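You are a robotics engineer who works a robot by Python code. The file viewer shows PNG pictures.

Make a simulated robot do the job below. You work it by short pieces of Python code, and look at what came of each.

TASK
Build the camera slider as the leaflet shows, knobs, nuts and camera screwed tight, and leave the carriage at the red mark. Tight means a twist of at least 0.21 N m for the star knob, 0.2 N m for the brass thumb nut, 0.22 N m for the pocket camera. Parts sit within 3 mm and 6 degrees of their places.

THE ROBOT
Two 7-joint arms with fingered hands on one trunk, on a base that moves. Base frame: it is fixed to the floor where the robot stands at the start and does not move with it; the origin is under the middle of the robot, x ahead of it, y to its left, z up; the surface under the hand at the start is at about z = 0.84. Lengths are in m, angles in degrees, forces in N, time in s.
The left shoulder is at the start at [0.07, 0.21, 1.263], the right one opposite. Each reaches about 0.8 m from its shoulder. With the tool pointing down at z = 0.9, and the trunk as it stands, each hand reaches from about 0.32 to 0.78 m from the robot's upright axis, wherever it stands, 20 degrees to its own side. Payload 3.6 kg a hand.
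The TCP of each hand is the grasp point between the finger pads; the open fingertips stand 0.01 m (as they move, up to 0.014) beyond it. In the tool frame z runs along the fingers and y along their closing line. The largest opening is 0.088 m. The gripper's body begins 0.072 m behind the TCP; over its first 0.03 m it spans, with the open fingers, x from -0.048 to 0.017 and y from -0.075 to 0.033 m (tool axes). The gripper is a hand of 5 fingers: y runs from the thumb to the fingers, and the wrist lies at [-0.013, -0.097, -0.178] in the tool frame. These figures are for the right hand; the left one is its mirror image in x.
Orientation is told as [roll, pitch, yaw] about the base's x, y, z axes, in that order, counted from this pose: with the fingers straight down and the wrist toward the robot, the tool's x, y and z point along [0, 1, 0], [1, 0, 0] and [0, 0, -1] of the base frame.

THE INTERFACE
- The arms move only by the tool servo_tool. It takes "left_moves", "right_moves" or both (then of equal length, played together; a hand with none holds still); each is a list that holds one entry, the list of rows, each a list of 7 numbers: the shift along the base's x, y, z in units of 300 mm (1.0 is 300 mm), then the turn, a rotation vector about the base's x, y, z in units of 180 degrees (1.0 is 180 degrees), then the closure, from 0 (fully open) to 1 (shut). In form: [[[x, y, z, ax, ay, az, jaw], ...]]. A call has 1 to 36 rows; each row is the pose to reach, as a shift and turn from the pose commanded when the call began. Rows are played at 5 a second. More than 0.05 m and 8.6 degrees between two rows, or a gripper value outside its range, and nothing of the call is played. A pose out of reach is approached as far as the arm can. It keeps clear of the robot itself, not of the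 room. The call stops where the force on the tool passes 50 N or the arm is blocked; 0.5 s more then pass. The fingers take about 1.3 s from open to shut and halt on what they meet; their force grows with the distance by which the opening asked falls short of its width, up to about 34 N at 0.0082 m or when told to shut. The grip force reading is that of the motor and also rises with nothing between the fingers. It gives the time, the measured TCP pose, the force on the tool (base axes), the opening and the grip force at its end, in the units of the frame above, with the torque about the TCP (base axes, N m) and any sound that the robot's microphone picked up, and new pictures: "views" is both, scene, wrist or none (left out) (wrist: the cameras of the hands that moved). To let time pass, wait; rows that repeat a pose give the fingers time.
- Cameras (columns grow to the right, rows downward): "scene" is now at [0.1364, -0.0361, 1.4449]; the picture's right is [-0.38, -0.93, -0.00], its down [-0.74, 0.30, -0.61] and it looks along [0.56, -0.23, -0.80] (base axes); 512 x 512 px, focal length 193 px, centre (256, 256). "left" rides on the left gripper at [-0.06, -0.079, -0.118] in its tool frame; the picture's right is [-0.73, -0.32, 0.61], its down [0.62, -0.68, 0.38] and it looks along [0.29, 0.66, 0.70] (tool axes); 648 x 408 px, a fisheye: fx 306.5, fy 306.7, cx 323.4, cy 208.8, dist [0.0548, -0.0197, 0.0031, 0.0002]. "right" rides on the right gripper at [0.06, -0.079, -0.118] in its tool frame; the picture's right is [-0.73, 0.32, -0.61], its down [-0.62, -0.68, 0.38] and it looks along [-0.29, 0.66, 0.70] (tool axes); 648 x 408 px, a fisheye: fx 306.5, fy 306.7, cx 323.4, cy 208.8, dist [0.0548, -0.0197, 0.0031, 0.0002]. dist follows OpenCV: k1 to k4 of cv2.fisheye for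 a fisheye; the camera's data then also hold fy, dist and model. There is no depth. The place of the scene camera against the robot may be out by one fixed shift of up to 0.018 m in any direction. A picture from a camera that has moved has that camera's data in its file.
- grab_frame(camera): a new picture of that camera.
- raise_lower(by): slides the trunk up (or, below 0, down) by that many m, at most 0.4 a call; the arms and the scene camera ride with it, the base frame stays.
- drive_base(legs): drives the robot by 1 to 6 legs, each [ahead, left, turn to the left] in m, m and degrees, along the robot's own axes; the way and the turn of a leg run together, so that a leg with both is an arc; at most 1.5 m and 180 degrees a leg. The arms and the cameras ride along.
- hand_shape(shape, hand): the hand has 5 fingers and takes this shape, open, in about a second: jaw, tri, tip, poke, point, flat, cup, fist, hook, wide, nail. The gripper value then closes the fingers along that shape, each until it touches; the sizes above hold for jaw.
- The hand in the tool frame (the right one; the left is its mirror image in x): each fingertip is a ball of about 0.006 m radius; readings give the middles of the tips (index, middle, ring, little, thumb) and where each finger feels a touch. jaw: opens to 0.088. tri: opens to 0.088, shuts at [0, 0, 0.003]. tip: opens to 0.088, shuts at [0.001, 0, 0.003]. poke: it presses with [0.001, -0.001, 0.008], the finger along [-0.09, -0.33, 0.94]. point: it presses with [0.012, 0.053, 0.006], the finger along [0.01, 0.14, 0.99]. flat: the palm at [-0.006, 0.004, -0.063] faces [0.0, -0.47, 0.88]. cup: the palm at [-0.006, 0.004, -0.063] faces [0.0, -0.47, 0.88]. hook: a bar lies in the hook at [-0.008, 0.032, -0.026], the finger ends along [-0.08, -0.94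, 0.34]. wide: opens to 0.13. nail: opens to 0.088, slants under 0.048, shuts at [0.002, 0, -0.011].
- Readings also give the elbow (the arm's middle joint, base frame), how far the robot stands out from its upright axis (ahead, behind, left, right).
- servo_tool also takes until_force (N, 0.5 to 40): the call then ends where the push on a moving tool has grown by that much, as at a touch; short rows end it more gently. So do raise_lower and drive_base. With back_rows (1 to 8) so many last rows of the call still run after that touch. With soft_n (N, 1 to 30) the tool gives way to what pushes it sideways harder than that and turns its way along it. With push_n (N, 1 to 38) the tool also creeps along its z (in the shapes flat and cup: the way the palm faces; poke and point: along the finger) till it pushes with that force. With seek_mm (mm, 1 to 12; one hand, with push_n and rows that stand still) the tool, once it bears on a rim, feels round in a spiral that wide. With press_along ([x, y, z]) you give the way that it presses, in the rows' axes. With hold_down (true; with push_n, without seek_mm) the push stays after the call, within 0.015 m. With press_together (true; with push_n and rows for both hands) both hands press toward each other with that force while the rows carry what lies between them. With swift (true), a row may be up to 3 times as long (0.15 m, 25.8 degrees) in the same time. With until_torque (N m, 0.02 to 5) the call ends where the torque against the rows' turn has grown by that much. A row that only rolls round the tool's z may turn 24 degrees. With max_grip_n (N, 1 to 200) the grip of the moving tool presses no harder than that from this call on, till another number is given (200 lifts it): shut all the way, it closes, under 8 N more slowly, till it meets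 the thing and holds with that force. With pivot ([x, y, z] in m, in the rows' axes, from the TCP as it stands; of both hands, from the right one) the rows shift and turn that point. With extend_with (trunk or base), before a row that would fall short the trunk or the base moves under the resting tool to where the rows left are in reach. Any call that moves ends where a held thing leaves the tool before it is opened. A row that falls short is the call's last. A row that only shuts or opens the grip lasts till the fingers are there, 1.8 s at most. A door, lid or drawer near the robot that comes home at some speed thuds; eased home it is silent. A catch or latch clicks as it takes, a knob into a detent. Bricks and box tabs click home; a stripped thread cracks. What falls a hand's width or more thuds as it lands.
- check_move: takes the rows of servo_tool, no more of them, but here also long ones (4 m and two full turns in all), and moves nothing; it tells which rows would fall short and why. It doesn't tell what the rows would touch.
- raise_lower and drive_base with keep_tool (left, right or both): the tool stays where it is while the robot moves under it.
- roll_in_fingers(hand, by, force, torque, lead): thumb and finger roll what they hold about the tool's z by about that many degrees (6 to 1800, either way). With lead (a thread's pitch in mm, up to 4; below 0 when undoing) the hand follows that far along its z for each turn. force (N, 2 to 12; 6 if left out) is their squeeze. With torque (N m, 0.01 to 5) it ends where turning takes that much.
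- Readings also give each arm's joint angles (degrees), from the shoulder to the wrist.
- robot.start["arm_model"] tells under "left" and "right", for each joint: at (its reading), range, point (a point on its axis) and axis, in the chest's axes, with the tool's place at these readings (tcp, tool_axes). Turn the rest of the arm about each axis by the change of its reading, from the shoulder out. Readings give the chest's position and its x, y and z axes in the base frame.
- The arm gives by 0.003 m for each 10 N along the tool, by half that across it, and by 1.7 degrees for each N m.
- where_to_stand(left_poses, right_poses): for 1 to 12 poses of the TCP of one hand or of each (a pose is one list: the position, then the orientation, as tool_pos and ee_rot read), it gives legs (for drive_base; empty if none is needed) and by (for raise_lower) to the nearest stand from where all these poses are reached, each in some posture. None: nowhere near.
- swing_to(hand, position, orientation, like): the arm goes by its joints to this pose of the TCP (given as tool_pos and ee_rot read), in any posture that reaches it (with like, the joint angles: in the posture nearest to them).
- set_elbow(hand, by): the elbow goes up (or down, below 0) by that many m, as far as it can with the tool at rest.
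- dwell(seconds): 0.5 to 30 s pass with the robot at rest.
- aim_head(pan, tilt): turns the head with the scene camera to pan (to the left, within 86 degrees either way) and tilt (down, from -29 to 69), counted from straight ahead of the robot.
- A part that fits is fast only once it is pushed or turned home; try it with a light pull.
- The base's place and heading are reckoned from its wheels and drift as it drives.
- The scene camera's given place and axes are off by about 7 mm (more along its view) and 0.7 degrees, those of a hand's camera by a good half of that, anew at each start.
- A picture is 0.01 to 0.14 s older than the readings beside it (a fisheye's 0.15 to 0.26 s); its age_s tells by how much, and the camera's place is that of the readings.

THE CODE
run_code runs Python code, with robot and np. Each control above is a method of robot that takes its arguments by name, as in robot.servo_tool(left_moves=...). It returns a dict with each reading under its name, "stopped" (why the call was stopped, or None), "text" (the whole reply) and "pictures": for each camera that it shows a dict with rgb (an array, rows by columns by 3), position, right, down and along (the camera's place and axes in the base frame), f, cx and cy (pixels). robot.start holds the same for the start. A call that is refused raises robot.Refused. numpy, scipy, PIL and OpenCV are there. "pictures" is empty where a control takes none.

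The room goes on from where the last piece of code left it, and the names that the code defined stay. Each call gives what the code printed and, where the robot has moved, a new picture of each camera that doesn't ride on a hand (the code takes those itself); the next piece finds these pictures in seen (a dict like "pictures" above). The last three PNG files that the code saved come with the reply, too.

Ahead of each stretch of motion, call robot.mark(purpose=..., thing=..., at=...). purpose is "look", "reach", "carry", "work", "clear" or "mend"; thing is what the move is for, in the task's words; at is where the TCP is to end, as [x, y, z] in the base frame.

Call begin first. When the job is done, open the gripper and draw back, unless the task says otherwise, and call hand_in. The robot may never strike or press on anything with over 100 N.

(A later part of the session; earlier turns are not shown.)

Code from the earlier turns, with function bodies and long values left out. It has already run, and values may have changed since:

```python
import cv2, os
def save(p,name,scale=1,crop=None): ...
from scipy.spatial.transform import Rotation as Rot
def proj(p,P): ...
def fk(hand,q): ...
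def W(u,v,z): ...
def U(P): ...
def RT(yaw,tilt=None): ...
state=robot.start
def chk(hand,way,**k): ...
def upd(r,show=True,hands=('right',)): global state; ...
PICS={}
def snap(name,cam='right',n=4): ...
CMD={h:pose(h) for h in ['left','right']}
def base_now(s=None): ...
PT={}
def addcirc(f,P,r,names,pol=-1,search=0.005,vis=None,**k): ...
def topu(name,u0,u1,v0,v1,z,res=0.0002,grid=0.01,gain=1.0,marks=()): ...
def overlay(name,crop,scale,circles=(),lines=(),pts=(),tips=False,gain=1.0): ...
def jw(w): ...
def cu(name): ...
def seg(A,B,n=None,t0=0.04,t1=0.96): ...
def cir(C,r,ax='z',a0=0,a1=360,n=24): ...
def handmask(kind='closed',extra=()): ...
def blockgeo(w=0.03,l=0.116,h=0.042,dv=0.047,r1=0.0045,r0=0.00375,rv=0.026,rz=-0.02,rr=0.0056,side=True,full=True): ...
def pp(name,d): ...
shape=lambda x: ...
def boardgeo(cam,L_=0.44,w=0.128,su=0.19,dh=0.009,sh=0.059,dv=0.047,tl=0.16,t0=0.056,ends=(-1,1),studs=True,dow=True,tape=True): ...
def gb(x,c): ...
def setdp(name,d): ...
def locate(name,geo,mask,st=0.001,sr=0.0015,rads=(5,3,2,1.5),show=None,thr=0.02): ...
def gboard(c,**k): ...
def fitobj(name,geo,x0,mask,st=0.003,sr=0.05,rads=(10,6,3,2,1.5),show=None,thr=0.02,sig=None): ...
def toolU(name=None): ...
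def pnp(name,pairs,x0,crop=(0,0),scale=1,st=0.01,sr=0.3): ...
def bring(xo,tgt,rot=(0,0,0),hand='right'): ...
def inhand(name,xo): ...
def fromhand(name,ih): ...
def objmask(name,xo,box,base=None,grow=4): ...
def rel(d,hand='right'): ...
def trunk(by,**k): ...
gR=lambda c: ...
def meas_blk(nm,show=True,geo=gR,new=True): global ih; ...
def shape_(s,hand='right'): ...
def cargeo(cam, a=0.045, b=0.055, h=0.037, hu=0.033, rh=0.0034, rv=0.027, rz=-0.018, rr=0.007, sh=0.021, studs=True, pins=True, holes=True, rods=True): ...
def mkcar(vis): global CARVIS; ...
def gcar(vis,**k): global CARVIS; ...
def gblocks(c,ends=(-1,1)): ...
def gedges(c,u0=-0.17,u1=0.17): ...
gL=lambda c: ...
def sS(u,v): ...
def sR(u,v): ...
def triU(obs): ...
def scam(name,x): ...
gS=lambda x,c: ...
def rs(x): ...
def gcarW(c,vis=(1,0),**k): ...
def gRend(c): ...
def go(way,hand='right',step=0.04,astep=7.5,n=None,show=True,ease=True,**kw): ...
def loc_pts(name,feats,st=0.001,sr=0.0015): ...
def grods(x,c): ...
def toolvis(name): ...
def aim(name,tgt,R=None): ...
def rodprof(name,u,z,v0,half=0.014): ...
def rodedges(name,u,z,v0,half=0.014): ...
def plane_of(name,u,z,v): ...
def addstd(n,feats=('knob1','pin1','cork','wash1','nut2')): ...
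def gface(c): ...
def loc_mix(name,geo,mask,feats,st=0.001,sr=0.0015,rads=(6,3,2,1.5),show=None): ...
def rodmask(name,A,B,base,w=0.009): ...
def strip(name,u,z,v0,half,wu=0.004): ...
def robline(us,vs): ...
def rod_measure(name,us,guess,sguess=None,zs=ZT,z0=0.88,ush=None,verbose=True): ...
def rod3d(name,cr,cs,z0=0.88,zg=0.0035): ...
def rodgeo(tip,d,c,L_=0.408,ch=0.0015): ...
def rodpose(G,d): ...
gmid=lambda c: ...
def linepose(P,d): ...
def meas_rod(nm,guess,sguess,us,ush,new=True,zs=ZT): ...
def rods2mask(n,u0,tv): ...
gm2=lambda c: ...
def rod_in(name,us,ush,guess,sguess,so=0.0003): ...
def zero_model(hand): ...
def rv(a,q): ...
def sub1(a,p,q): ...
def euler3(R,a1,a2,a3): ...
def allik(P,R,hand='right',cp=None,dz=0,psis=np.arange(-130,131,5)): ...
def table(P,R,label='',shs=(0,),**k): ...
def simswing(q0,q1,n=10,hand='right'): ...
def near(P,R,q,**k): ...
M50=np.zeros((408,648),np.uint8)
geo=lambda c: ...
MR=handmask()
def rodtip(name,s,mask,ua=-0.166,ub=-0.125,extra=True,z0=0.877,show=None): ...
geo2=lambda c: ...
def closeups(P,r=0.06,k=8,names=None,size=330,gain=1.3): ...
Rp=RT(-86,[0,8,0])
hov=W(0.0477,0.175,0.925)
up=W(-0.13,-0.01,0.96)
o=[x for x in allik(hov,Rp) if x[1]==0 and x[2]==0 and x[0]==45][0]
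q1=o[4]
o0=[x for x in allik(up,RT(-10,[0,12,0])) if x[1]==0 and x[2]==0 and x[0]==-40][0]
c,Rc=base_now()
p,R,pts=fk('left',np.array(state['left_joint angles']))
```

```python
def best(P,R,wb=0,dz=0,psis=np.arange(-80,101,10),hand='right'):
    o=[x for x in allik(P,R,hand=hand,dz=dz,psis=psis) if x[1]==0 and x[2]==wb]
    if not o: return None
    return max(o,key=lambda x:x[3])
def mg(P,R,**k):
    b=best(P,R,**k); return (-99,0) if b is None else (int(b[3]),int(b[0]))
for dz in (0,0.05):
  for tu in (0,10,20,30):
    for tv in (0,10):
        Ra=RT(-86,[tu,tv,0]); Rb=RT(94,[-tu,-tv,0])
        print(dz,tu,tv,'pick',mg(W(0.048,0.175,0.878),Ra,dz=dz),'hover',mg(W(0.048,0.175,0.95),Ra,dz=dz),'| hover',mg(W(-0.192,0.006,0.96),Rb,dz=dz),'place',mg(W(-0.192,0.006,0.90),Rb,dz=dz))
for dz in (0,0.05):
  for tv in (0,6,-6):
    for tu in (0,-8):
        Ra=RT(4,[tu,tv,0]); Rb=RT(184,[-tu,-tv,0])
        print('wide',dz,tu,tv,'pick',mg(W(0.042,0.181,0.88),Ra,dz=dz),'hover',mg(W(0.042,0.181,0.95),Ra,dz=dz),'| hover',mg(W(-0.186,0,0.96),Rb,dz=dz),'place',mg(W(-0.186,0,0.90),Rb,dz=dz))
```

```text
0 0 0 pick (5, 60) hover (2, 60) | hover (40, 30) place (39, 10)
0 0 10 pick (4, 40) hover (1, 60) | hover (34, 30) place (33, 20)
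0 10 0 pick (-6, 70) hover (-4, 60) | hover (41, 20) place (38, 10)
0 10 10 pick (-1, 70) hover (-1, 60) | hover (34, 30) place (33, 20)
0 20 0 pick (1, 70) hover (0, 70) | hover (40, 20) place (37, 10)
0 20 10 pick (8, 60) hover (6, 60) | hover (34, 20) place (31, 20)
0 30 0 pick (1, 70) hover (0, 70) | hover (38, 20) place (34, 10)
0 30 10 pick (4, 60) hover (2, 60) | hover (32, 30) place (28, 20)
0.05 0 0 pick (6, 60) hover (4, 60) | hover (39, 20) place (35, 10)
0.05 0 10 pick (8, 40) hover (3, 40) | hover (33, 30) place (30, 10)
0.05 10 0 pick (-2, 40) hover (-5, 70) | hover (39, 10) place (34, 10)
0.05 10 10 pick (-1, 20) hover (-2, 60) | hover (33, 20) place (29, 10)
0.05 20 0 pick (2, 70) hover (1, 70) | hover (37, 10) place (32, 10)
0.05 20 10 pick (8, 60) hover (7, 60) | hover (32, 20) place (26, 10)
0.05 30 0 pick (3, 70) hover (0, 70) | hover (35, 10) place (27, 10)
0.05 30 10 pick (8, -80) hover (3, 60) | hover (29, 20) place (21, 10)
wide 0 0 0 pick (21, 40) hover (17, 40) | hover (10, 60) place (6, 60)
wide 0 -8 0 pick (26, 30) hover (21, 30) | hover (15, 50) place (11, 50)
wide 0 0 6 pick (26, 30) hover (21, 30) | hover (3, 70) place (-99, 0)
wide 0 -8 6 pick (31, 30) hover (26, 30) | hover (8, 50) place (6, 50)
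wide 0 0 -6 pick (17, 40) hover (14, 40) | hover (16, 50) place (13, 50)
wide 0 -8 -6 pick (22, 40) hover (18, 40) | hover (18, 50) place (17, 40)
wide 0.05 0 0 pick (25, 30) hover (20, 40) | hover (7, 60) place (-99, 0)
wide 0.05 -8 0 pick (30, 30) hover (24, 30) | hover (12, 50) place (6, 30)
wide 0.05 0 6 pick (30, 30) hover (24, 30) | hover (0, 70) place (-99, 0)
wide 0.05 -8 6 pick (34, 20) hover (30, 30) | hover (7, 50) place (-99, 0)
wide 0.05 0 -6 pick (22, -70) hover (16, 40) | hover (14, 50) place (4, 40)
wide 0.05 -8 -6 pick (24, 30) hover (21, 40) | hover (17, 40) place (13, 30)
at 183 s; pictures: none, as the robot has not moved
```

```python
print([k for k in robot.start.keys()])
print({k:v for k,v in state.items() if k not in('pictures','text')})
print(state['text'])
for dz in (0,0.05,0.09):
  for tu in (0,-6,-12):
    for tv in (8,15,22):
        Ra=RT(-86,[tu,tv,0]); Rb=RT(94,[-tu,-tv,0]); ps=np.arange(-20,81,5)
        print(dz,tu,tv,'pick',mg(W(0.048,0.175,0.878),Ra,dz=dz,psis=ps),'hover',mg(W(0.048,0.175,0.95),Ra,dz=dz,psis=ps),'| place',mg(W(-0.192,0.006,0.90),Rb,dz=dz))
```

```text
['stopped', 'text', 't', 'left_tool_pos', 'left_ee_rot', 'left_ft_force', 'left_ft_torque', 'left_grip_width', 'left_finger_force', 'left_shape', 'left_fingertips', 'left_joint angles', 'left_elbow', 'right_tool_pos', 'right_ee_rot', 'right_ft_force', 'right_ft_torque', 'right_grip_width', 'right_finger_force', 'right_shape', 'right_fingertips', 'right_joint angles', 'right_elbow', 'trunk travel left (down, up)', 'robot x, y, heading', 'stands out', 'chest position', 'chest axes', 'head pan, tilt', 'pictures', 'arm_model']
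{'stopped': None, 't': 182.5, 'left_tool_pos': [0.4733, -0.0142, 1.3686], 'left_ee_rot': [-1.6, -27.9, -2.2], 'left_ft_force': [-0.1, 0.4, -0.2], 'left_ft_torque': [0.02, 0.02, -0.01], 'left_grip_width': 0.0877, 'left_finger_force': 0.1, 'left_shape': 'jaw', 'left_fingertips': [[-0.0046, 0.0487, 0.0019], [0.0087, 0.0501, 0.0025], [0.0232, 0.0502, 0.0001], [0.0367, 0.0481, -0.0159], [0.0002, -0.0496, 0.0016]], 'left_joint angles': [156.0, 15.1, -106.0, 137.7, 77.1, -76.1, 124.1], 'left_elbow': [0.3035, 0.2615, 1.6273], 'right_tool_pos': [0.477, 0.0717, 0.884], 'right_ee_rot': [8.0, -1.1, -13.6], 'right_ft_force': [-0.1, -1.9, -2.2], 'right_ft_torque': [0.07, 0.01, 0.07], 'right_grip_width': 0.0045, 'right_finger_force': 11.6, 'right_shape': 'jaw', 'right_fingertips': [[0.0049, 0.0096, 0.0028], [-0.0103, 0.0083, 0.0036], [-0.0224, 0.0061, 0.0011], [-0.0361, 0.0058, -0.0111], [0.0008, -0.0109, 0.0032]], 'right_touch': [[0.0048, 0.0051, 0.0023], [-0.0089, 0.0043, 0.0016], [-0.0229, 0.0021, -0.0004], None, [-0.0005, -0.0077, 0.0032]], 'right_joint angles': [1.4, -1.6, -54.0, 95.2, -32.8, -76.3, 72.1], 'right_elbow': [0.1968, -0.1778, 1.0475], "right joints allow a turn about the tool's z of": [10.0, -270.0], 'trunk travel left (down, up)': [-0.89, 0.05], 'robot x, y, heading': [0.1011, 0.0006, 0.2], 'stands out': [0.425, 0.267, 0.337, 0.274], 'chest position': [0.1044, 0.0004, 1.3544], 'chest axes': [[1.0, -0.0001, -0.0016], [0.0001, 1.0, -0.0002], [0.0016, 0.0002, 1.0]], 'head pan, tilt': [-22.2, 52.6]}
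t: 182.5
left_tool_pos: [0.4733, -0.0142, 1.3686]
left_ee_rot: [-1.6, -27.9, -2.2]
left_ft_force: [-0.1, 0.4, -0.2]
left_ft_torque: [0.02, 0.02, -0.01]
left_grip_width: 0.0877
left_finger_force: 0.1
left_shape: jaw
left_fingertips: [[-0.0046, 0.0487, 0.0019], [0.0087, 0.0501, 0.0025], [0.0232, 0.0502, 0.0001], [0.0367, 0.0481, -0.0159], [0.0002, -0.0496, 0.0016]]
left_joint angles: [156.0, 15.1, -106.0, 137.7, 77.1, -76.1, 124.1]
left_elbow: [0.3035, 0.2615, 1.6273]
right_tool_pos: [0.477, 0.0717, 0.884]
right_ee_rot: [8.0, -1.1, -13.6]
right_ft_force: [-0.1, -1.9, -2.2]
right_ft_torque: [0.07, 0.01, 0.07]
right_grip_width: 0.0045
right_finger_force: 11.6
right_shape: jaw
right_fingertips: [[0.0049, 0.0096, 0.0028], [-0.0103, 0.0083, 0.0036], [-0.0224, 0.0061, 0.0011], [-0.0361, 0.0058, -0.0111], [0.0008, -0.0109, 0.0032]]
right_touch: [[0.0048, 0.0051, 0.0023], [-0.0089, 0.0043, 0.0016], [-0.0229, 0.0021, -0.0004], -, [-0.0005, -0.0077, 0.0032]]
right_joint angles: [1.4, -1.6, -54.0, 95.2, -32.8, -76.3, 72.1]
right_elbow: [0.1968, -0.1778, 1.0475]
right joints allow a turn about the tool's z of: [10.0, -270.0]
trunk travel left (down, up): [-0.89, 0.05]
robot x, y, heading: [0.1011, 0.0006, 0.2]
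stands out: [0.425, 0.267, 0.337, 0.274]
chest position: [0.1044, 0.0004, 1.3544]
chest axes: [[1.0, -0.0001, -0.0016], [0.0001, 1.0, -0.0002], [0.0016, 0.0002, 1.0]]
head pan, tilt: [-22.2, 52.6]
0 0 8 pick (4, 45) hover (1, 60) | place (34, 20)
0 0 15 pick (4, 35) hover (1, 35) | place (29, 30)
0 0 22 pick (6, 25) hover (3, 25) | place (25, 30)
0 -6 8 pick (10, 55) hover (8, 55) | place (33, 30)
0 -6 15 pick (12, 50) hover (10, 50) | place (29, 30)
0 -6 22 pick (13, 35) hover (10, 45) | place (23, 30)
0 -12 8 pick (8, 55) hover (6, 55) | place (32, 30)
0 -12 15 pick (13, 50) hover (10, 50) | place (27, 40)
0 -12 22 pick (17, 45) hover (13, 45) | place (23, 40)
0.05 0 8 pick (8, 45) hover (2, 45) | place (31, 10)
0.05 0 15 pick (8, 30) hover (3, 35) | place (27, 10)
0.05 0 22 pick (10, 20) hover (5, 25) | place (22, 20)
0.05 -6 8 pick (12, 55) hover (9, 55) | place (32, 10)
0.05 -6 15 pick (16, 50) hover (11, 50) | place (27, 20)
0.05 -6 22 pick (17, 35) hover (12, 35) | place (23, 20)
0.05 -12 8 pick (9, 55) hover (7, 55) | place (31, 20)
0.05 -12 15 pick (15, 50) hover (12, 50) | place (27, 20)
0.05 -12 22 pick (19, 45) hover (16, 45) | place (22, 30)
0.09 0 8 pick (13, 50) hover (5, 45) | place (28, 10)
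0.09 0 15 pick (12, 35) hover (5, 30) | place (23, 10)
0.09 0 22 pick (15, 20) hover (7, 25) | place (18, 20)
0.09 -6 8 pick (13, 55) hover (11, 55) | place (28, 20)
0.09 -6 15 pick (17, 50) hover (13, 50) | place (24, 20)
0.09 -6 22 pick (22, 40) hover (14, 35) | place (19, 20)
0.09 -12 8 pick (-99, 0) hover (8, 55) | place (28, 20)
0.09 -12 15 pick (15, 50) hover (14, 50) | place (24, 20)
0.09 -12 22 pick (21, 45) hover (18, 45) | place (19, 20)
at 183 s; pictures: none, as the robot has not moved
```

```python
Rp=RT(-86,[-6,11,0]); hov=W(0.0477,0.175,0.935)
table(hov,Rp,'hover'); table(W(0.0477,0.175,0.878),Rp,'pick')
up1=rel((0.004,0,0.03)); up2=W(-0.125,0.0,0.95)
chk('right',[(up1,RT(7,[0,14,0]),None),(up2,RT(0,[5,22,0]),None),(W(-0.03,0.1,0.97),RT(-40,[0,22,0]),None),(hov,Rp,None)])
q1=best(hov,Rp,psis=np.arange(30,70,5))[4]; print(q1)
def dip(q0,q1,n=20):
    c,Rc=base_now(); P=[]
    for t in np.linspace(0,1,n+1):
        p,R,pts=fk('right',q0+(q1-q0)*t); P.append(U(c+Rc@p))
    P=np.array(P); i=P[:,2].argmin(); return P[i].round(3),P[:,0].min().round(3)
for V,Rv in [((-0.125,0,0.95),RT(0,[5,22,0])),((-0.08,0.05,0.98),RT(-10,[10,25,0])),((-0.08,0.05,1.0),RT(-10,[15,30,0])),((-0.02,0.1,0.99),RT(-20,[15,25,0])),((-0.02,0.1,1.0),RT(0,[15,25,0]))]:
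    table(W(*V),Rv,str(V))
    for x in allik(W(*V),Rv,psis=np.array([-50,-30,0,30])):
        if x[1]==0 and x[2]==0: print('     ',x[0],int(x[3]),dip(x[4],q1))
```

```text
hover
   sh0 N psi 40..60 best 50 mg 9 [  89.   20. -134.   78.   96.  -72.  162.] [0.19 0.09 1.33]
   sh0 F psi 40..60 best 50 mg 9 [  89.   20. -134.   78.  -84.   72.  -18.] [0.19 0.09 1.33]
pick
   sh0 N psi 35..60 best 50 mg 11 [  79.   17. -132.   68.   93.  -70.  159.] [0.17 0.08 1.28]
   sh0 F psi 35..60 best 50 mg 11 [  79.   17. -132.   68.  -87.   70.  -21.] [0.17 0.08 1.28]
16 right hand would fall short: row 7, 8, 9, 10, 11, 12, 13, 14, 15, 16 (row 7: the arm would meet the robot's body; short by 0.015 m and 5.0 degrees; another posture of the arm reaches the last pose; with extend_with the robot looks for a place from which the rows are in reach)
right fingertips at the last pose, as now bent (base frame): [[0.594, -0.2, 0.93], [0.58, -0.195, 0.93], [0.568, -0.19, 0.935], [0.557, -0.188, 0.948], [0.595, -0.18, 0.934]]
[  88.6563   19.7371 -134.4331   78.0356   96.1602  -71.7707  161.7462]
(-0.125, 0, 0.95)
   sh0 N psi -75..-25 best -55 mg 16 [-16.  -7. -36. 113. -38. -63.  62.] [ 0.18 -0.29  1.06]
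   sh0 F psi -75..-25 best -55 mg 16 [ -16.   -7.  -36.  113.  142.   63. -118.] [ 0.18 -0.29  1.06]
      -50 15 (array([-0.097, -0.001,  0.866]), np.float64(-0.258))
      -30 5 (array([-0.101, -0.015,  0.861]), np.float64(-0.2))
      0 -5 (array([-0.062,  0.019,  0.861]), np.float64(-0.134))
      30 -10 (array([-0.021,  0.069,  0.877]), np.float64(-0.125))
(-0.08, 0.05, 0.98)
   sh0 N psi -80..-35 best -65 mg 16 [-16.  -7. -28. 120. -35. -64.  62.] [ 0.18 -0.28  1.06]
   sh0 F psi -80..-35 best -65 mg 16 [ -16.   -7.  -28.  120.  145.   64. -118.] [ 0.18 -0.28  1.06]
      -50 9 (array([-0.089,  0.009,  0.876]), np.float64(-0.231))
      -30 0 (array([-0.068,  0.021,  0.872]), np.float64(-0.168))
      0 -9 (array([-0.028,  0.053,  0.875]), np.float64(-0.093))
      30 -12 (array([0.015, 0.102, 0.897]), np.float64(-0.08))
(-0.08, 0.05, 1.0)
   sh0 N psi -80..-25 best -60 mg 20 [-17.  -3. -31. 123. -37. -60.  69.] [ 0.2  -0.28  1.06]
   sh0 F psi -80..-25 best -60 mg 20 [ -17.   -3.  -31.  123.  143.   60. -111.] [ 0.2  -0.28  1.06]
      -50 15 (array([-0.093,  0.   ,  0.873]), np.float64(-0.24))
      -30 5 (array([-0.073,  0.014,  0.869]), np.float64(-0.176))
      0 -7 (array([-0.031,  0.049,  0.873]), np.float64(-0.097))
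      30 -14 (array([0.024, 0.109, 0.897]), np.float64(-0.08))
(-0.02, 0.1, 0.99)
   sh0 N psi -90..-40 best -70 mg 15 [-13.  -4. -19. 123. -31. -66.  66.] [ 0.2  -0.26  1.05]
   sh0 F psi -90..-45 best -70 mg 15 [ -13.   -4.  -19.  123.  149.   66. -114.] [ 0.2  -0.26  1.05]
      -50 6 (array([-0.084,  0.022,  0.885]), np.float64(-0.202))
      -30 -1 (array([-0.058,  0.036,  0.88 ]), np.float64(-0.131))
      0 -9 (array([-0.004,  0.075,  0.883]), np.float64(-0.04))
      30 -10 (array([0.051, 0.132, 0.909]), np.float64(-0.02))
(-0.02, 0.1, 1.0)
   sh0 N psi -90..10 best -70 mg 18 [-16.  -1. -16. 126. -19. -55.  44.] [ 0.22 -0.27  1.05]
   sh0 F psi -70..-10 best -40 mg 5 [  -6.   22.  -33.  126.  159.   64. -106.] [ 0.31 -0.18  1.06]
      -50 18 (array([-0.066,  0.037,  0.885]), np.float64(-0.207))
      -30 13 (array([-0.067,  0.024,  0.878]), np.float64(-0.137))
      0 4 (array([-0.009,  0.071,  0.877]), np.float64(-0.042))
      30 -1 (array([0.055, 0.14 , 0.904]), np.float64(-0.02))
at 183 s; pictures: scene
```

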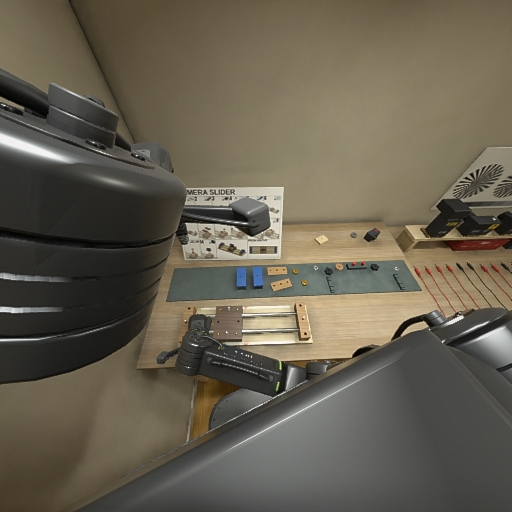

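```python
for M,Rm in [((0.03,0.14,0.945),RT(0,[5,15,0])),((0.045,0.17,0.94),RT(-10,[8,15,0])),((0.045,0.17,0.94),RT(-20,[10,20,0])),((0.02,0.13,0.95),RT(0,[10,22,0]))]:
    table(W(*M),Rm,str(M))
    print([(int(x[0]),int(x[3])) for x in allik(W(*M),Rm,psis=np.arange(-60,61,10)) if x[1]==0 and x[2]==0])
    print([(int(x[0]),x[5][2].round(2)) for x in allik(W(*M),Rm,psis=np.arange(-60,61,20)) if x[1]==0 and x[2]==0])
M=W(0.045,0.17,0.94); Rm=RT(-10,[8,15,0])
way=[(up1,RT(7,[0,14,0]),None),(W(-0.135,0.0,0.95),RT(5,[5,20,0]),None),(W(-0.05,0.09,0.955),RT(0,[8,20,0]),None),(M,Rm,None)]
chk('right',way)
```

```text
(0.03, 0.14, 0.945)
   sh0 N psi -100..55 best -80 mg 18 [ -9.  -4.  -3. 115.  -9. -63.  27.] [ 0.2  -0.24  1.05]
[(-60, 15), (-50, 14), (-40, 14), (-30, 13), (-20, 13), (-10, 12), (0, 13), (10, 13), (20, 13), (30, 14), (40, 15), (50, 6), (60, -1)]
[(-60, np.float64(1.05)), (-40, np.float64(1.08)), (-20, np.float64(1.12)), (0, np.float64(1.17)), (20, np.float64(1.23)), (40, np.float64(1.29)), (60, np.float64(1.34))]
(0.045, 0.17, 0.94)
   sh0 N psi -100..55 best -80 mg 19 [ -5.  -4.  -2. 111. -15. -62.  38.] [ 0.19 -0.22  1.05]
[(-60, 14), (-50, 13), (-40, 12), (-30, 10), (-20, 10), (-10, 10), (0, 10), (10, 10), (20, 11), (30, 12), (40, 13), (50, 6), (60, -1)]
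[(-60, np.float64(1.05)), (-40, np.float64(1.08)), (-20, np.float64(1.12)), (0, np.float64(1.17)), (20, np.float64(1.23)), (40, np.float64(1.29)), (60, np.float64(1.34))]
(0.045, 0.17, 0.94)
   sh0 N psi -100..55 best -80 mg 19 [ -6.  -4.  -3. 111. -18. -62.  51.] [ 0.19 -0.22  1.05]
   sh0 F psi -100..-85 best -100 mg 3 [  -5.  -20.   10.  111.  161.   57. -148.] [ 0.12 -0.24  1.06]
[(-60, 13), (-50, 12), (-40, 10), (-30, 9), (-20, 8), (-10, 7), (0, 7), (10, 8), (20, 8), (30, 10), (40, 11), (50, 6), (60, -2)]
[(-60, np.float64(1.05)), (-40, np.float64(1.08)), (-20, np.float64(1.12)), (0, np.float64(1.17)), (20, np.float64(1.23)), (40, np.float64(1.29)), (60, np.float64(1.34))]
(0.02, 0.13, 0.95)
   sh0 N psi -95..55 best -65 mg 27 [-12.   7. -11. 117.  -8. -54.  45.] [ 0.26 -0.24  1.05]
[(-60, 26), (-50, 25), (-40, 23), (-30, 21), (-20, 20), (-10, 18), (0, 16), (10, 15), (20, 13), (30, 12), (40, 11), (50, 7), (60, -1)]
[(-60, np.float64(1.05)), (-40, np.float64(1.07)), (-20, np.float64(1.11)), (0, np.float64(1.16)), (20, np.float64(1.22)), (40, np.float64(1.27)), (60, np.float64(1.32))]
11 every row is in reach
right fingertips at the last pose, as now bent (base frame): [[0.599, -0.187, 0.939], [0.591, -0.199, 0.934], [0.583, -0.209, 0.933], [0.573, -0.222, 0.941], [0.58, -0.181, 0.936]]
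at 183 s; pictures: scene
```

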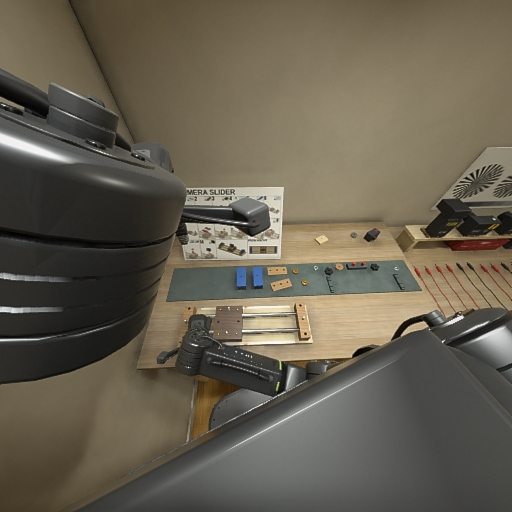

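```python
up1=rel((0.001,0,0.028))
robot.mark(purpose='clear',thing='near rod',at=[float(x) for x in up1])
r=go([(None,None,jw(0.026))],show=False)
M=W(0.04,0.15,0.945); Rm=RT(-10,[8,15,0])
robot.mark(purpose='reach',thing='blue cap for the left end',at=[float(x) for x in M])
r=go([(up1,RT(7,[0,11,0]),None,0.014),(W(-0.14,-0.01,0.95),RT(5,[5,20,0]),None),(W(-0.05,0.08,0.958),RT(0,[8,20,0]),jw(0.047)),(M,Rm,None)])
r=robot.set_elbow(hand='right',by=0.22); upd(r); print(U(r['right_elbow']))
snap('R57'); save(PICS['R57'],'a.png',2)
```

```text
t 187.9 stopped: None
  right uvz [0.0408 0.1497 0.9449] rot [ 16.3  -4.9 -10.4] F(uvz) [ 0.4  0.8 -0.1] T [0.   0.02 0.02] w 0.0474 gf 0.1 q [-1.5, 22.7, -25.2, 115.3, -11.3, -70.9, 69.9]
   right joints allow a turn about the tool's z of : [20.0, -80.0]
  err mm [ 0.8 -0.3 -0.1] deg [-0.28  0.15  0.31] chest z 1.3525 elbow [ 0.3084 -0.157   1.0659]
t 190.2 stopped: None
  right uvz [0.0412 0.15   0.9457] rot [ 16.3  -5.1 -10.9] F(uvz) [ 0.3 -0.2 -0.3] T [-0.01  0.01  0.01] w 0.0478 gf 0.1 q [77.3, 41.9, -127.7, 115.3, 9.7, -72.6, 146.0]
[0.3062 0.0747 1.2868]
at 190 s; pictures: scene, a.png
```

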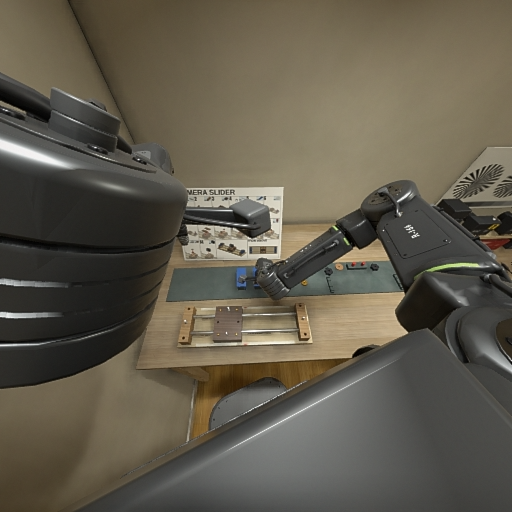

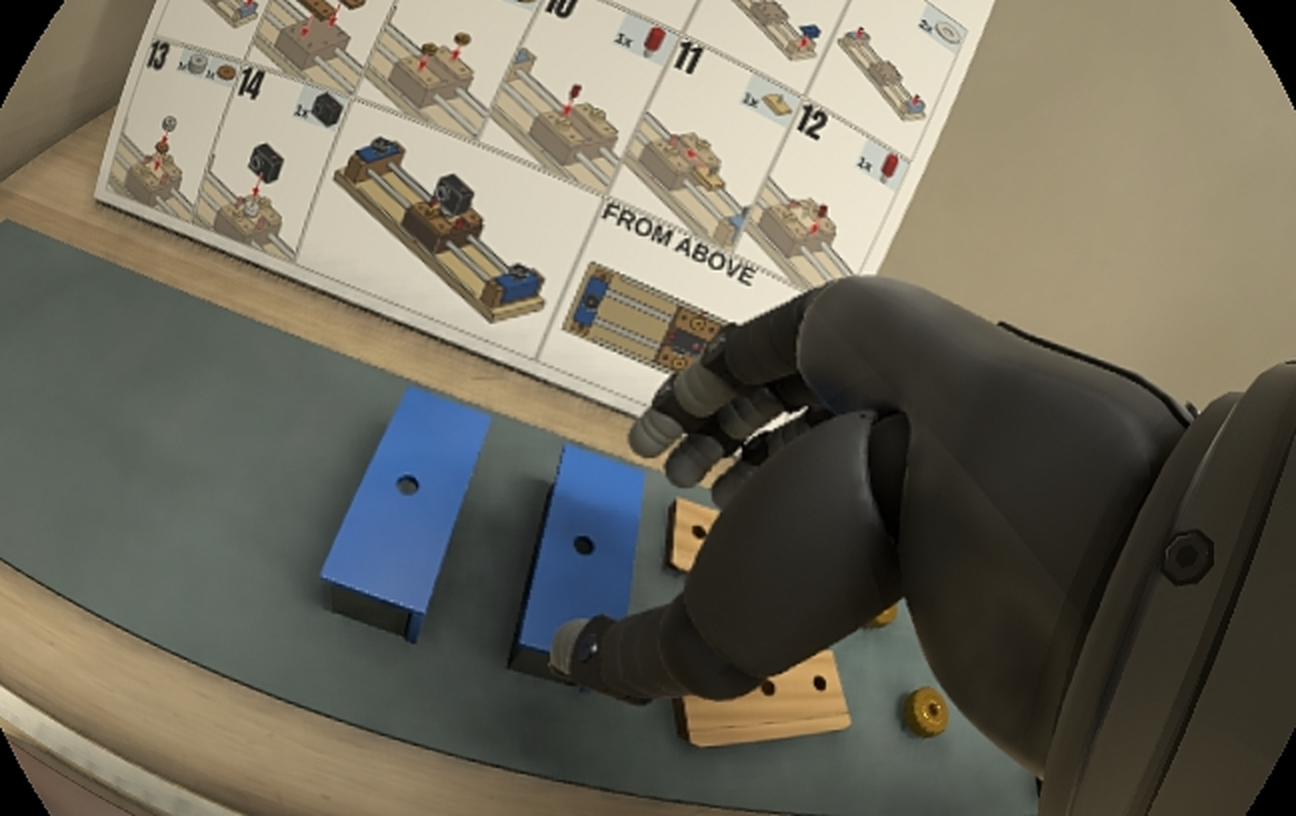

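```python
CAPP=dict(a=0.015,b=0.019,l=0.042,t=0.004,h=0.035,r=0.0037)
def capgeo(c,a=None,b=None,l=None,t=None,h=None,r=None,wall=True):
    P={**CAPP,**{k:v for k,v in dict(a=a,b=b,l=l,t=t,h=h,r=r).items() if v is not None}}; a,b,l,t,h,r=[P[k] for k in 'ablthr']
    return [seg((-a,-l,0),(-a,l,0),24),seg((b,-l,0),(b,l,0),24),seg((-a,-l,0),(b,-l,0),10),seg((-a,l,0),(b,l,0),10),cir((0,0,0),r)]
addcirc('cap1',PT['cap1'],0.0037,['R57'],ch=[0,0,1]); addcirc('cap2',PT['cap2'],0.0037,['R57'],ch=[0,0,1])
vis=[]
for f in('s1b','s1c','s2a'): addcirc(f,PT[f],0.003,['R57'],vis=vis)
addcirc('nut2',PT['nut2'],0.003,['R57'],vis=vis)
loc_pts('R57',['cap1','cap2','s1c','s2a','nut2'])
save(topu('R57',-0.05,0.08,0.125,0.235,0.8808,res=0.00015,grid=0.01),'a.png')
hov=W(0.0477,0.175,0.915)
chk('right',[(W(0.046,0.168,0.935),RT(-50,[0,14,0]),None),(hov,Rp,None),(W(0.0477,0.175,0.878),None,None)])
```

```text
 loc [-0.41  1.55 -0.47] [ 0.01  0.11 -0.02] res 0.97
12 every row is in reach
right fingertips at the last pose, as now bent (base frame): [[0.588, -0.22, 0.869], [0.574, -0.217, 0.869], [0.56, -0.214, 0.874], [0.549, -0.213, 0.885], [0.6, -0.161, 0.881]]
at 190 s; pictures: scene, a.png
```

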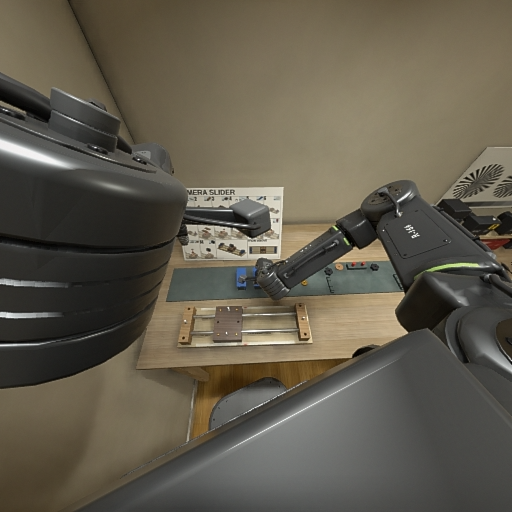

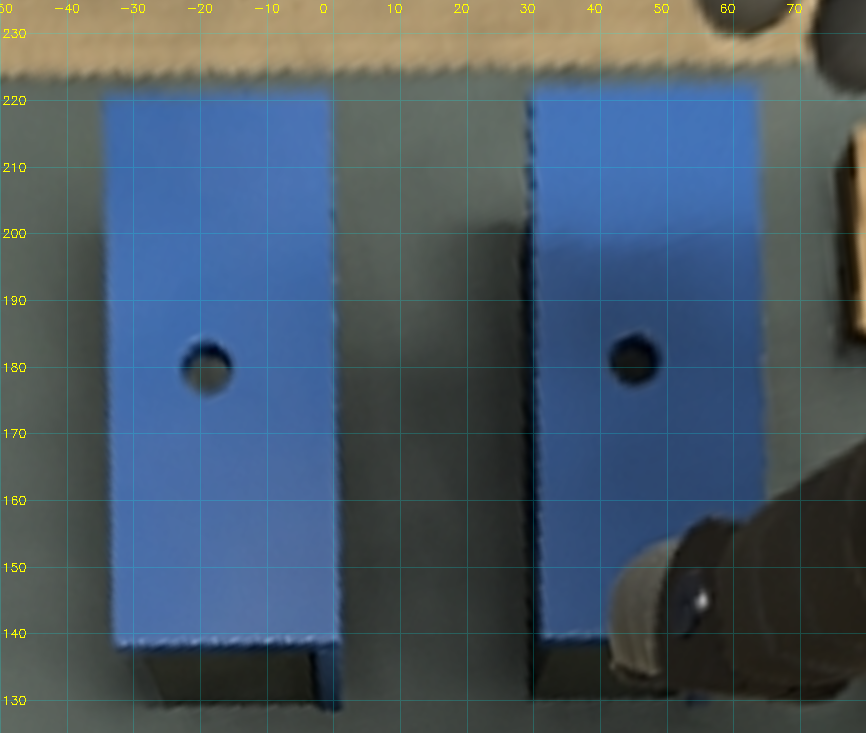

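```python
CAPP['b']=0.0195
Rp=RT(-85,[-6,11,0]); hov=W(0.0479,0.175,0.905)
robot.mark(purpose='reach',thing='blue cap for the left end',at=[float(x) for x in W(0.0479,0.175,0.878)])
r=go([(W(0.046,0.168,0.93),RT(-55,[0,14,0]),None),(hov,Rp,None)])
snap('R58'); print(r['right_fingertips'])
M58=M50.copy(); cv2.fillPoly(M58,[np.array([(308,195),(360,150),(380,260),(312,250)]),np.array([(268,300),(340,280),(340,350),(270,345)])],1)
x1=fitobj('R58',capgeo,np.r_[U(PT['cap1']),0,0,0.019],M58,sig=[0.003]*3+[0.004,0.004,0.02])
xc=fitobj('R58',capgeo,np.r_[U(PT['cap2']),0,0,0.019],M58,sig=[0.003]*3+[0.004,0.004,0.02],show='b.png')
save(overlay('R58',(100,100,500,408),3,tips=True,gain=1.3),'a.png'); print(toolvis('R58')[0],toolU('R58')[0])
```

```text
t 193.5 stopped: None
  right uvz [0.0481 0.1747 0.905 ] rot [ -5.3  11.4 -85.4] F(uvz) [ 0.4  0.3 -0.2] T [0.03 0.01 0.01] w 0.0478 gf 0.0 q [80.6, 21.6, -126.3, 74.9, 87.4, -75.3, 161.5]
   right joints allow a turn about the tool's z of : [50.0, -240.0]
  err mm [ 0.2 -0.3  0. ] deg [-0.2  -0.08  0.11] chest z 1.3525 elbow [0.1983 0.0887 1.2913]
[[0.0054, 0.0292, 0.0031], [-0.0091, 0.0313, 0.0043], [-0.0238, 0.0306, -0.0003], [-0.0356, 0.0318, -0.0096], [-0.0011, -0.0308, 0.0028]]
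fit n 79 med|e| 0.24 inl 0.96
 obj mm [-20.6  183.07 879.98] deg [0.19 0.03 0.66] sd [0.05 0.1  0.27] [0.21 0.23 0.12]
fit n 72 med|e| 0.09 inl 1.00
 obj mm [ 44.43 183.91 879.46] deg [ 0.01 -0.05  0.84] sd [0.14 0.1  0.33] [0.22 0.21 0.16]
[0.0495 0.1743 0.9046] [0.0481 0.1747 0.905 ]
at 193 s; pictures: scene, b.png, a.png
```

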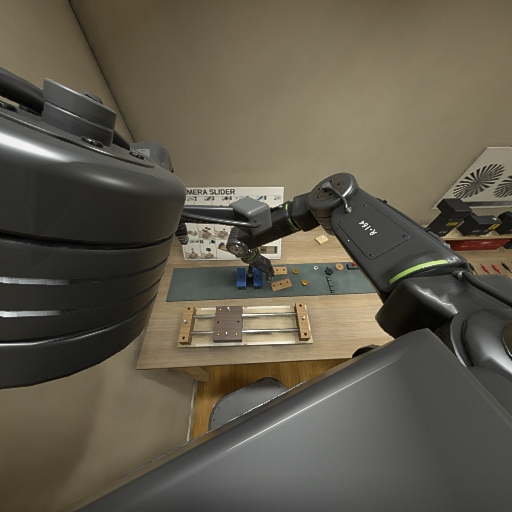

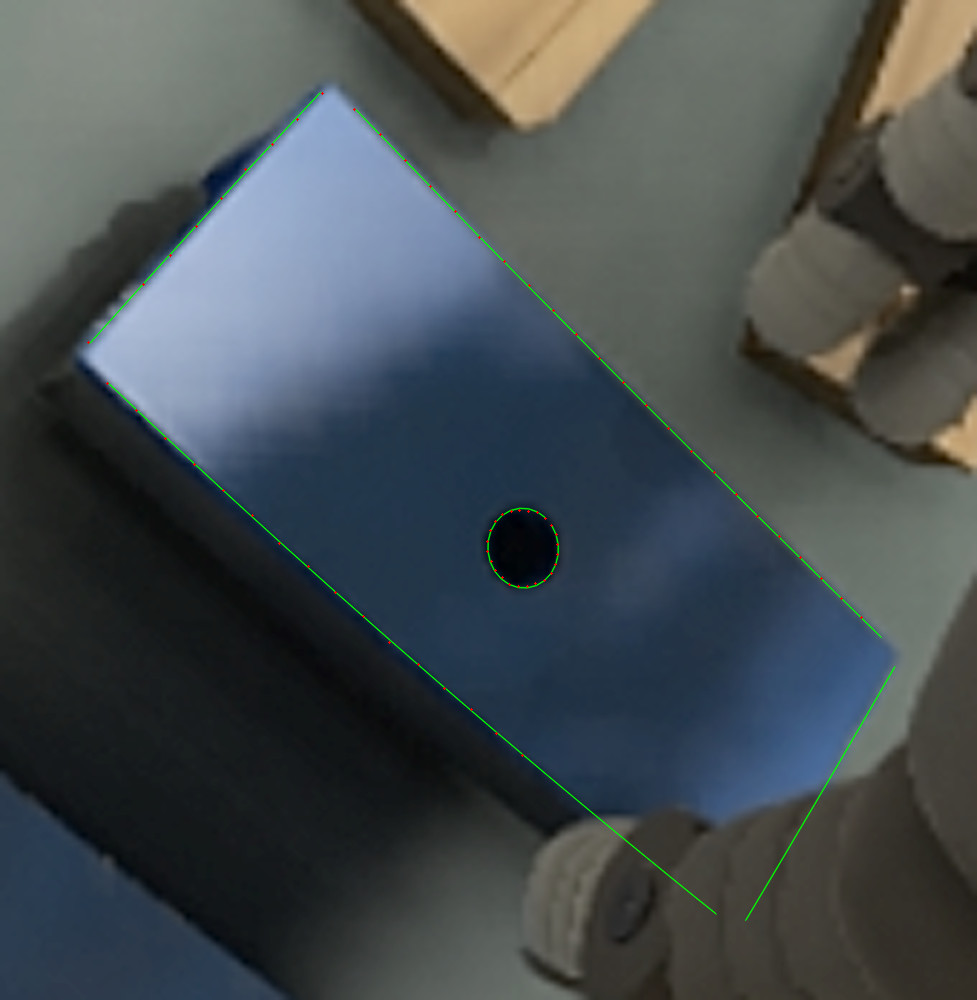

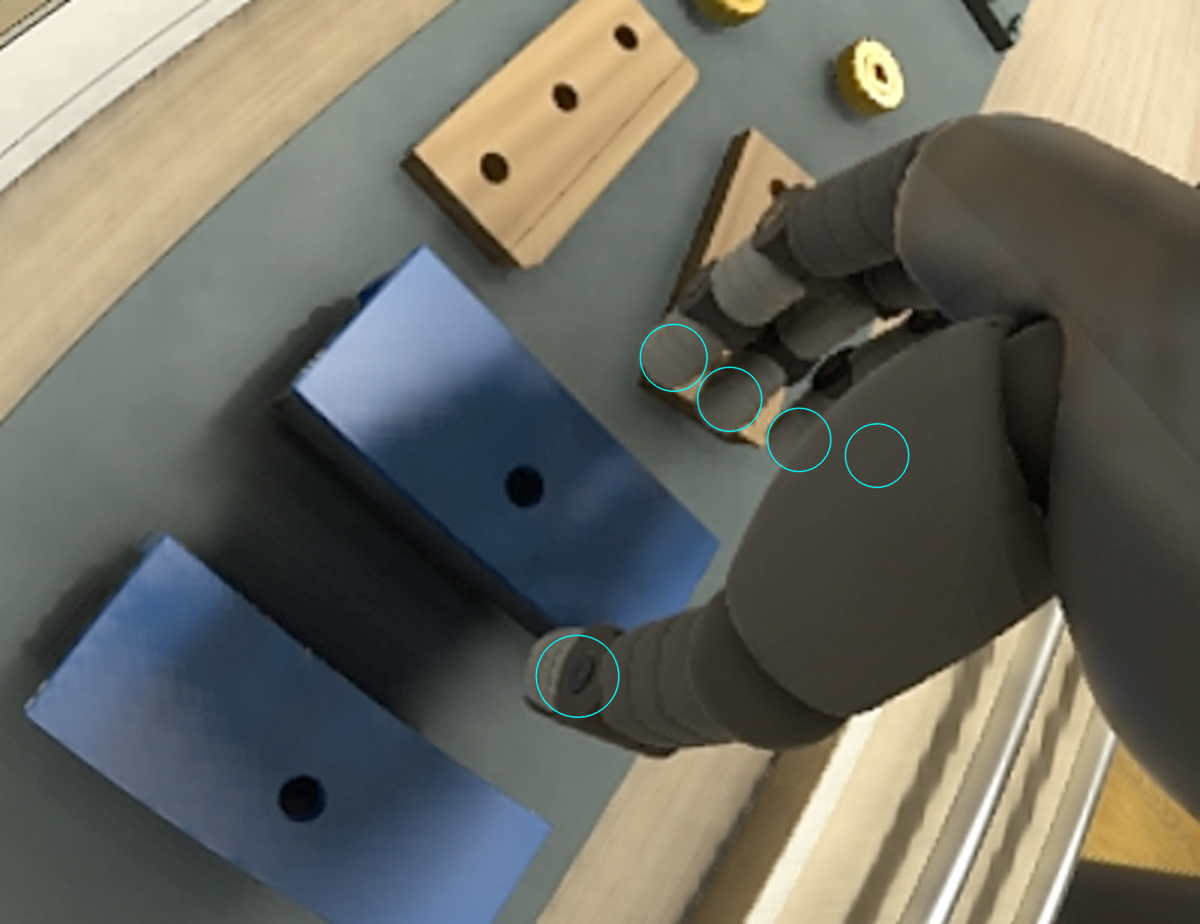

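```python
pos=rel((-0.0010,0.0037,-0.0286))
r=go([(pos+[0,0,0.014],None,None,0.015),(pos,None,None,0.008)])
r=go([(None,None,1.0)],max_grip_n=7)
robot.dwell(seconds=0.5)
snap('R59'); print(r['right_fingertips'])
MCAP=handmask(extra=([(312,200),(360,150),(380,260),(316,250)],[(270,300),(340,280),(340,350),(272,345)]))
xc=fitobj('R59',capgeo,xc,MCAP,sig=[0.003]*3+[0.05,0.05,0.05],show='b.png')
save(overlay('R59',(100,100,500,408),3,tips=True,gain=1.3),'a.png'); print(toolvis('R59')[0],toolU('R59')[0])
```

```text
t 194.7 stopped: None
  right uvz [0.0461 0.1779 0.8758] rot [ -5.3  11.3 -85.4] F(uvz) [-0.4  0.4  0.3] T [-0.05  0.01 -0.03] w 0.0478 gf 0.1 q [77.2, 18.6, -127.6, 68.2, 88.0, -72.5, 159.2]
   right joints allow a turn about the tool's z of : [40.0, -220.0]
  err mm [-0.8 -0.8 -0.6] deg [-0.2  -0.18  0.11] chest z 1.3535 elbow [0.1819 0.0862 1.2691]
t 196.3 stopped: None
  right uvz [0.0471 0.1785 0.876 ] rot [ -5.3  11.3 -85.4] F(uvz) [0.9 0.4 0.7] T [-0.02  0.    0.03] w 0.0304 gf 7.4 q [77.2, 18.6, -127.7, 68.2, 88.1, -72.5, 159.1]
   left_mean force : [0.02, 0.12, 0.01]
   right_mean force : [-0.44, -0.64, 0.23]
   right_touch : [[0.0062, 0.0174, 0.0044], [-0.0092, 0.0167, 0.0038], [-0.0233, 0.0151, 0.0009], None, [-0.0003, -0.0179, 0.0019]]
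   right joints allow a turn about the tool's z of : [40.0, -220.0]
  err mm [ 0.2 -0.2 -0.4] deg [-0.2  -0.18  0.11] chest z 1.3535 elbow [0.1819 0.0862 1.2691]
[[0.0039, 0.0221, 0.0023], [-0.0093, 0.0211, 0.0035], [-0.023, 0.0201, -0.0003], [-0.0359, 0.0184, -0.0093], [-0.0005, -0.0222, 0.0026]]
fit n 53 med|e| 0.15 inl 0.98
 obj mm [ 45.15 183.2  879.62] deg [0.14 0.5  1.07] sd [0.22 0.18 0.41] [0.81 0.75 0.32]
[0.0495 0.1785 0.8762] [0.0471 0.1785 0.876 ]
at 197 s; pictures: scene, b.png, a.png
```

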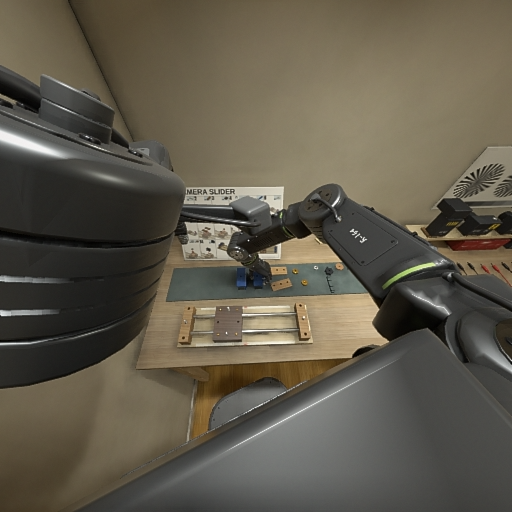

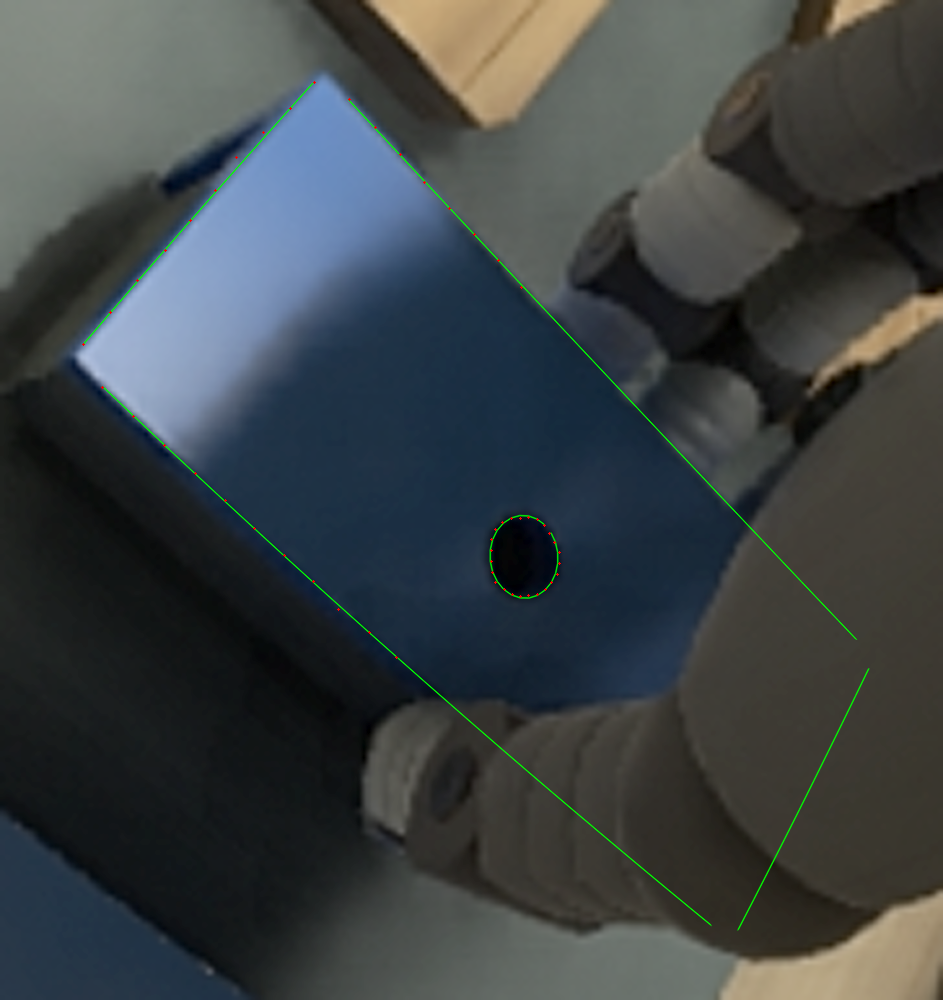

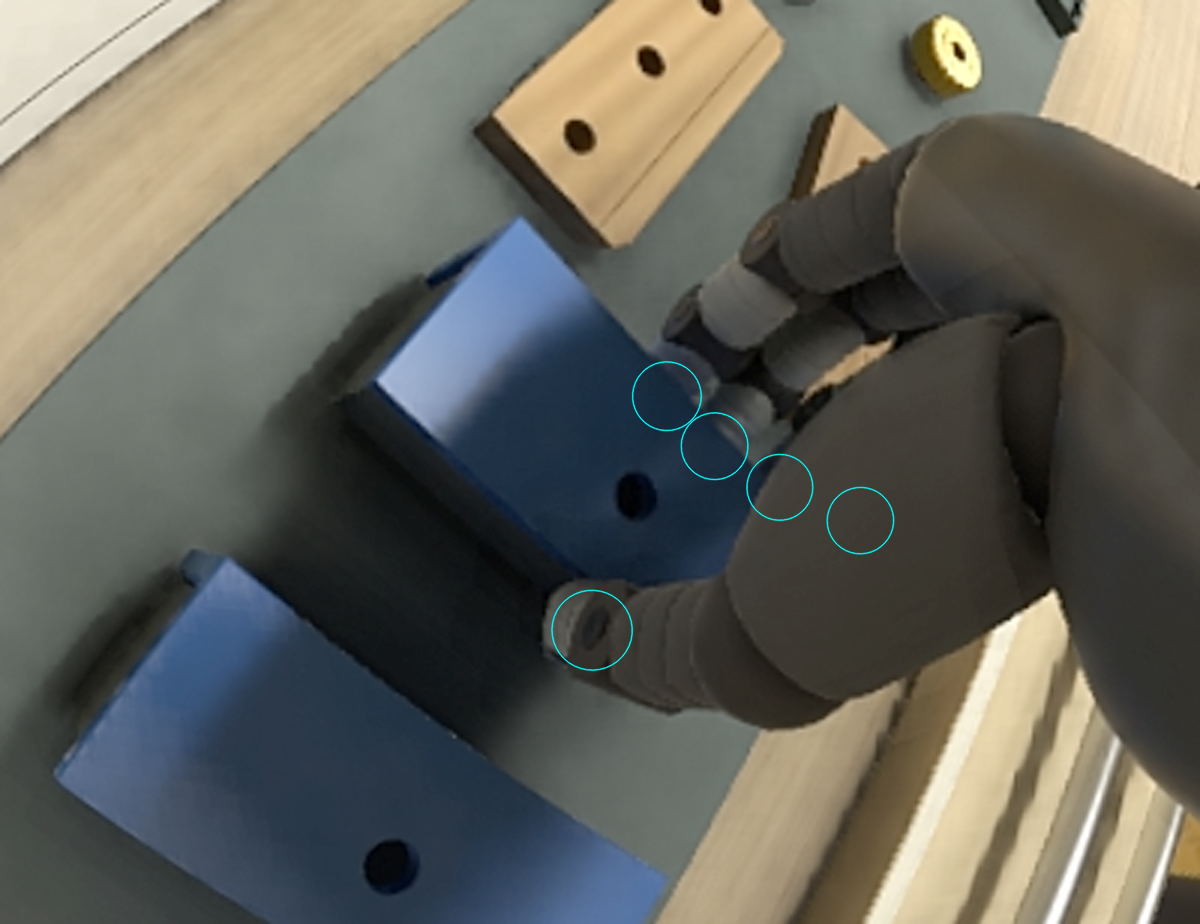

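```python
IH=inhand('R59',xc)
tv=toolvis('R59')[0]; off=tv-xc[:3]; print(off)
def Rz_(a): return Rot.from_rotvec([0,0,np.radians(a)]).as_matrix()
turn=180-np.degrees(xc[5]); R0=CMD['right'][1]
tg=np.array([-0.1903-0.003,0,0.948])+Rz_(turn)@off
way=[(rel((0.0005,0,0.012)),None,None,0.006),(rel((0.001,0,0.046)),None,None,0.017),(W(0.02,0.16,0.955),Rz_(20)@R0,None),(W(-0.06,0.11,0.965),Rz_(85)@R0,None),(W(-0.16,0.03,0.962),Rz_(160)@R0,None),(W(*tg),Rz_(turn)@R0,None)]
r=chk('right',way)
if 'every row is in reach' in r['text']:
    robot.mark(purpose='carry',thing='blue cap for the left end',at=[float(x) for x in W(-0.193,0.005,0.9)])
    r=go(way); snap('R60'); save(PICS['R60'],'a.png',2)
```

```text
[ 0.0043 -0.0047 -0.0034]
31 every row is in reach
right fingertips at the last pose, as now bent (base frame): [[0.521, 0.12, 0.937], [0.534, 0.115, 0.937], [0.547, 0.111, 0.943], [0.559, 0.107, 0.954], [0.513, 0.077, 0.946]]
t 203.8 stopped: None
  right uvz [-0.199   0.0053  0.9454] rot [-5.1 11.4 93.4] F(uvz) [-0.2  1.2 -0.4] T [ 0.   -0.01  0.04] w 0.0303 gf 6.5 q [77.5, 6.0, -115.4, 90.6, 58.2, -42.0, 26.7]
   right_touch : [[0.0064, 0.0177, 0.0042], [-0.0088, 0.017, 0.0041], [-0.0232, 0.0149, 0.0005], None, [-0.0001, -0.018, 0.0023]]
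   right joints allow a turn about the tool's z of : [80.0, -80.0]
  err mm [-1.5  0.5  0.8] deg [ 0.01  0.07 -0.06] chest z 1.3532 elbow [0.1136 0.0719 1.2763]
at 204 s; pictures: scene, a.png
```

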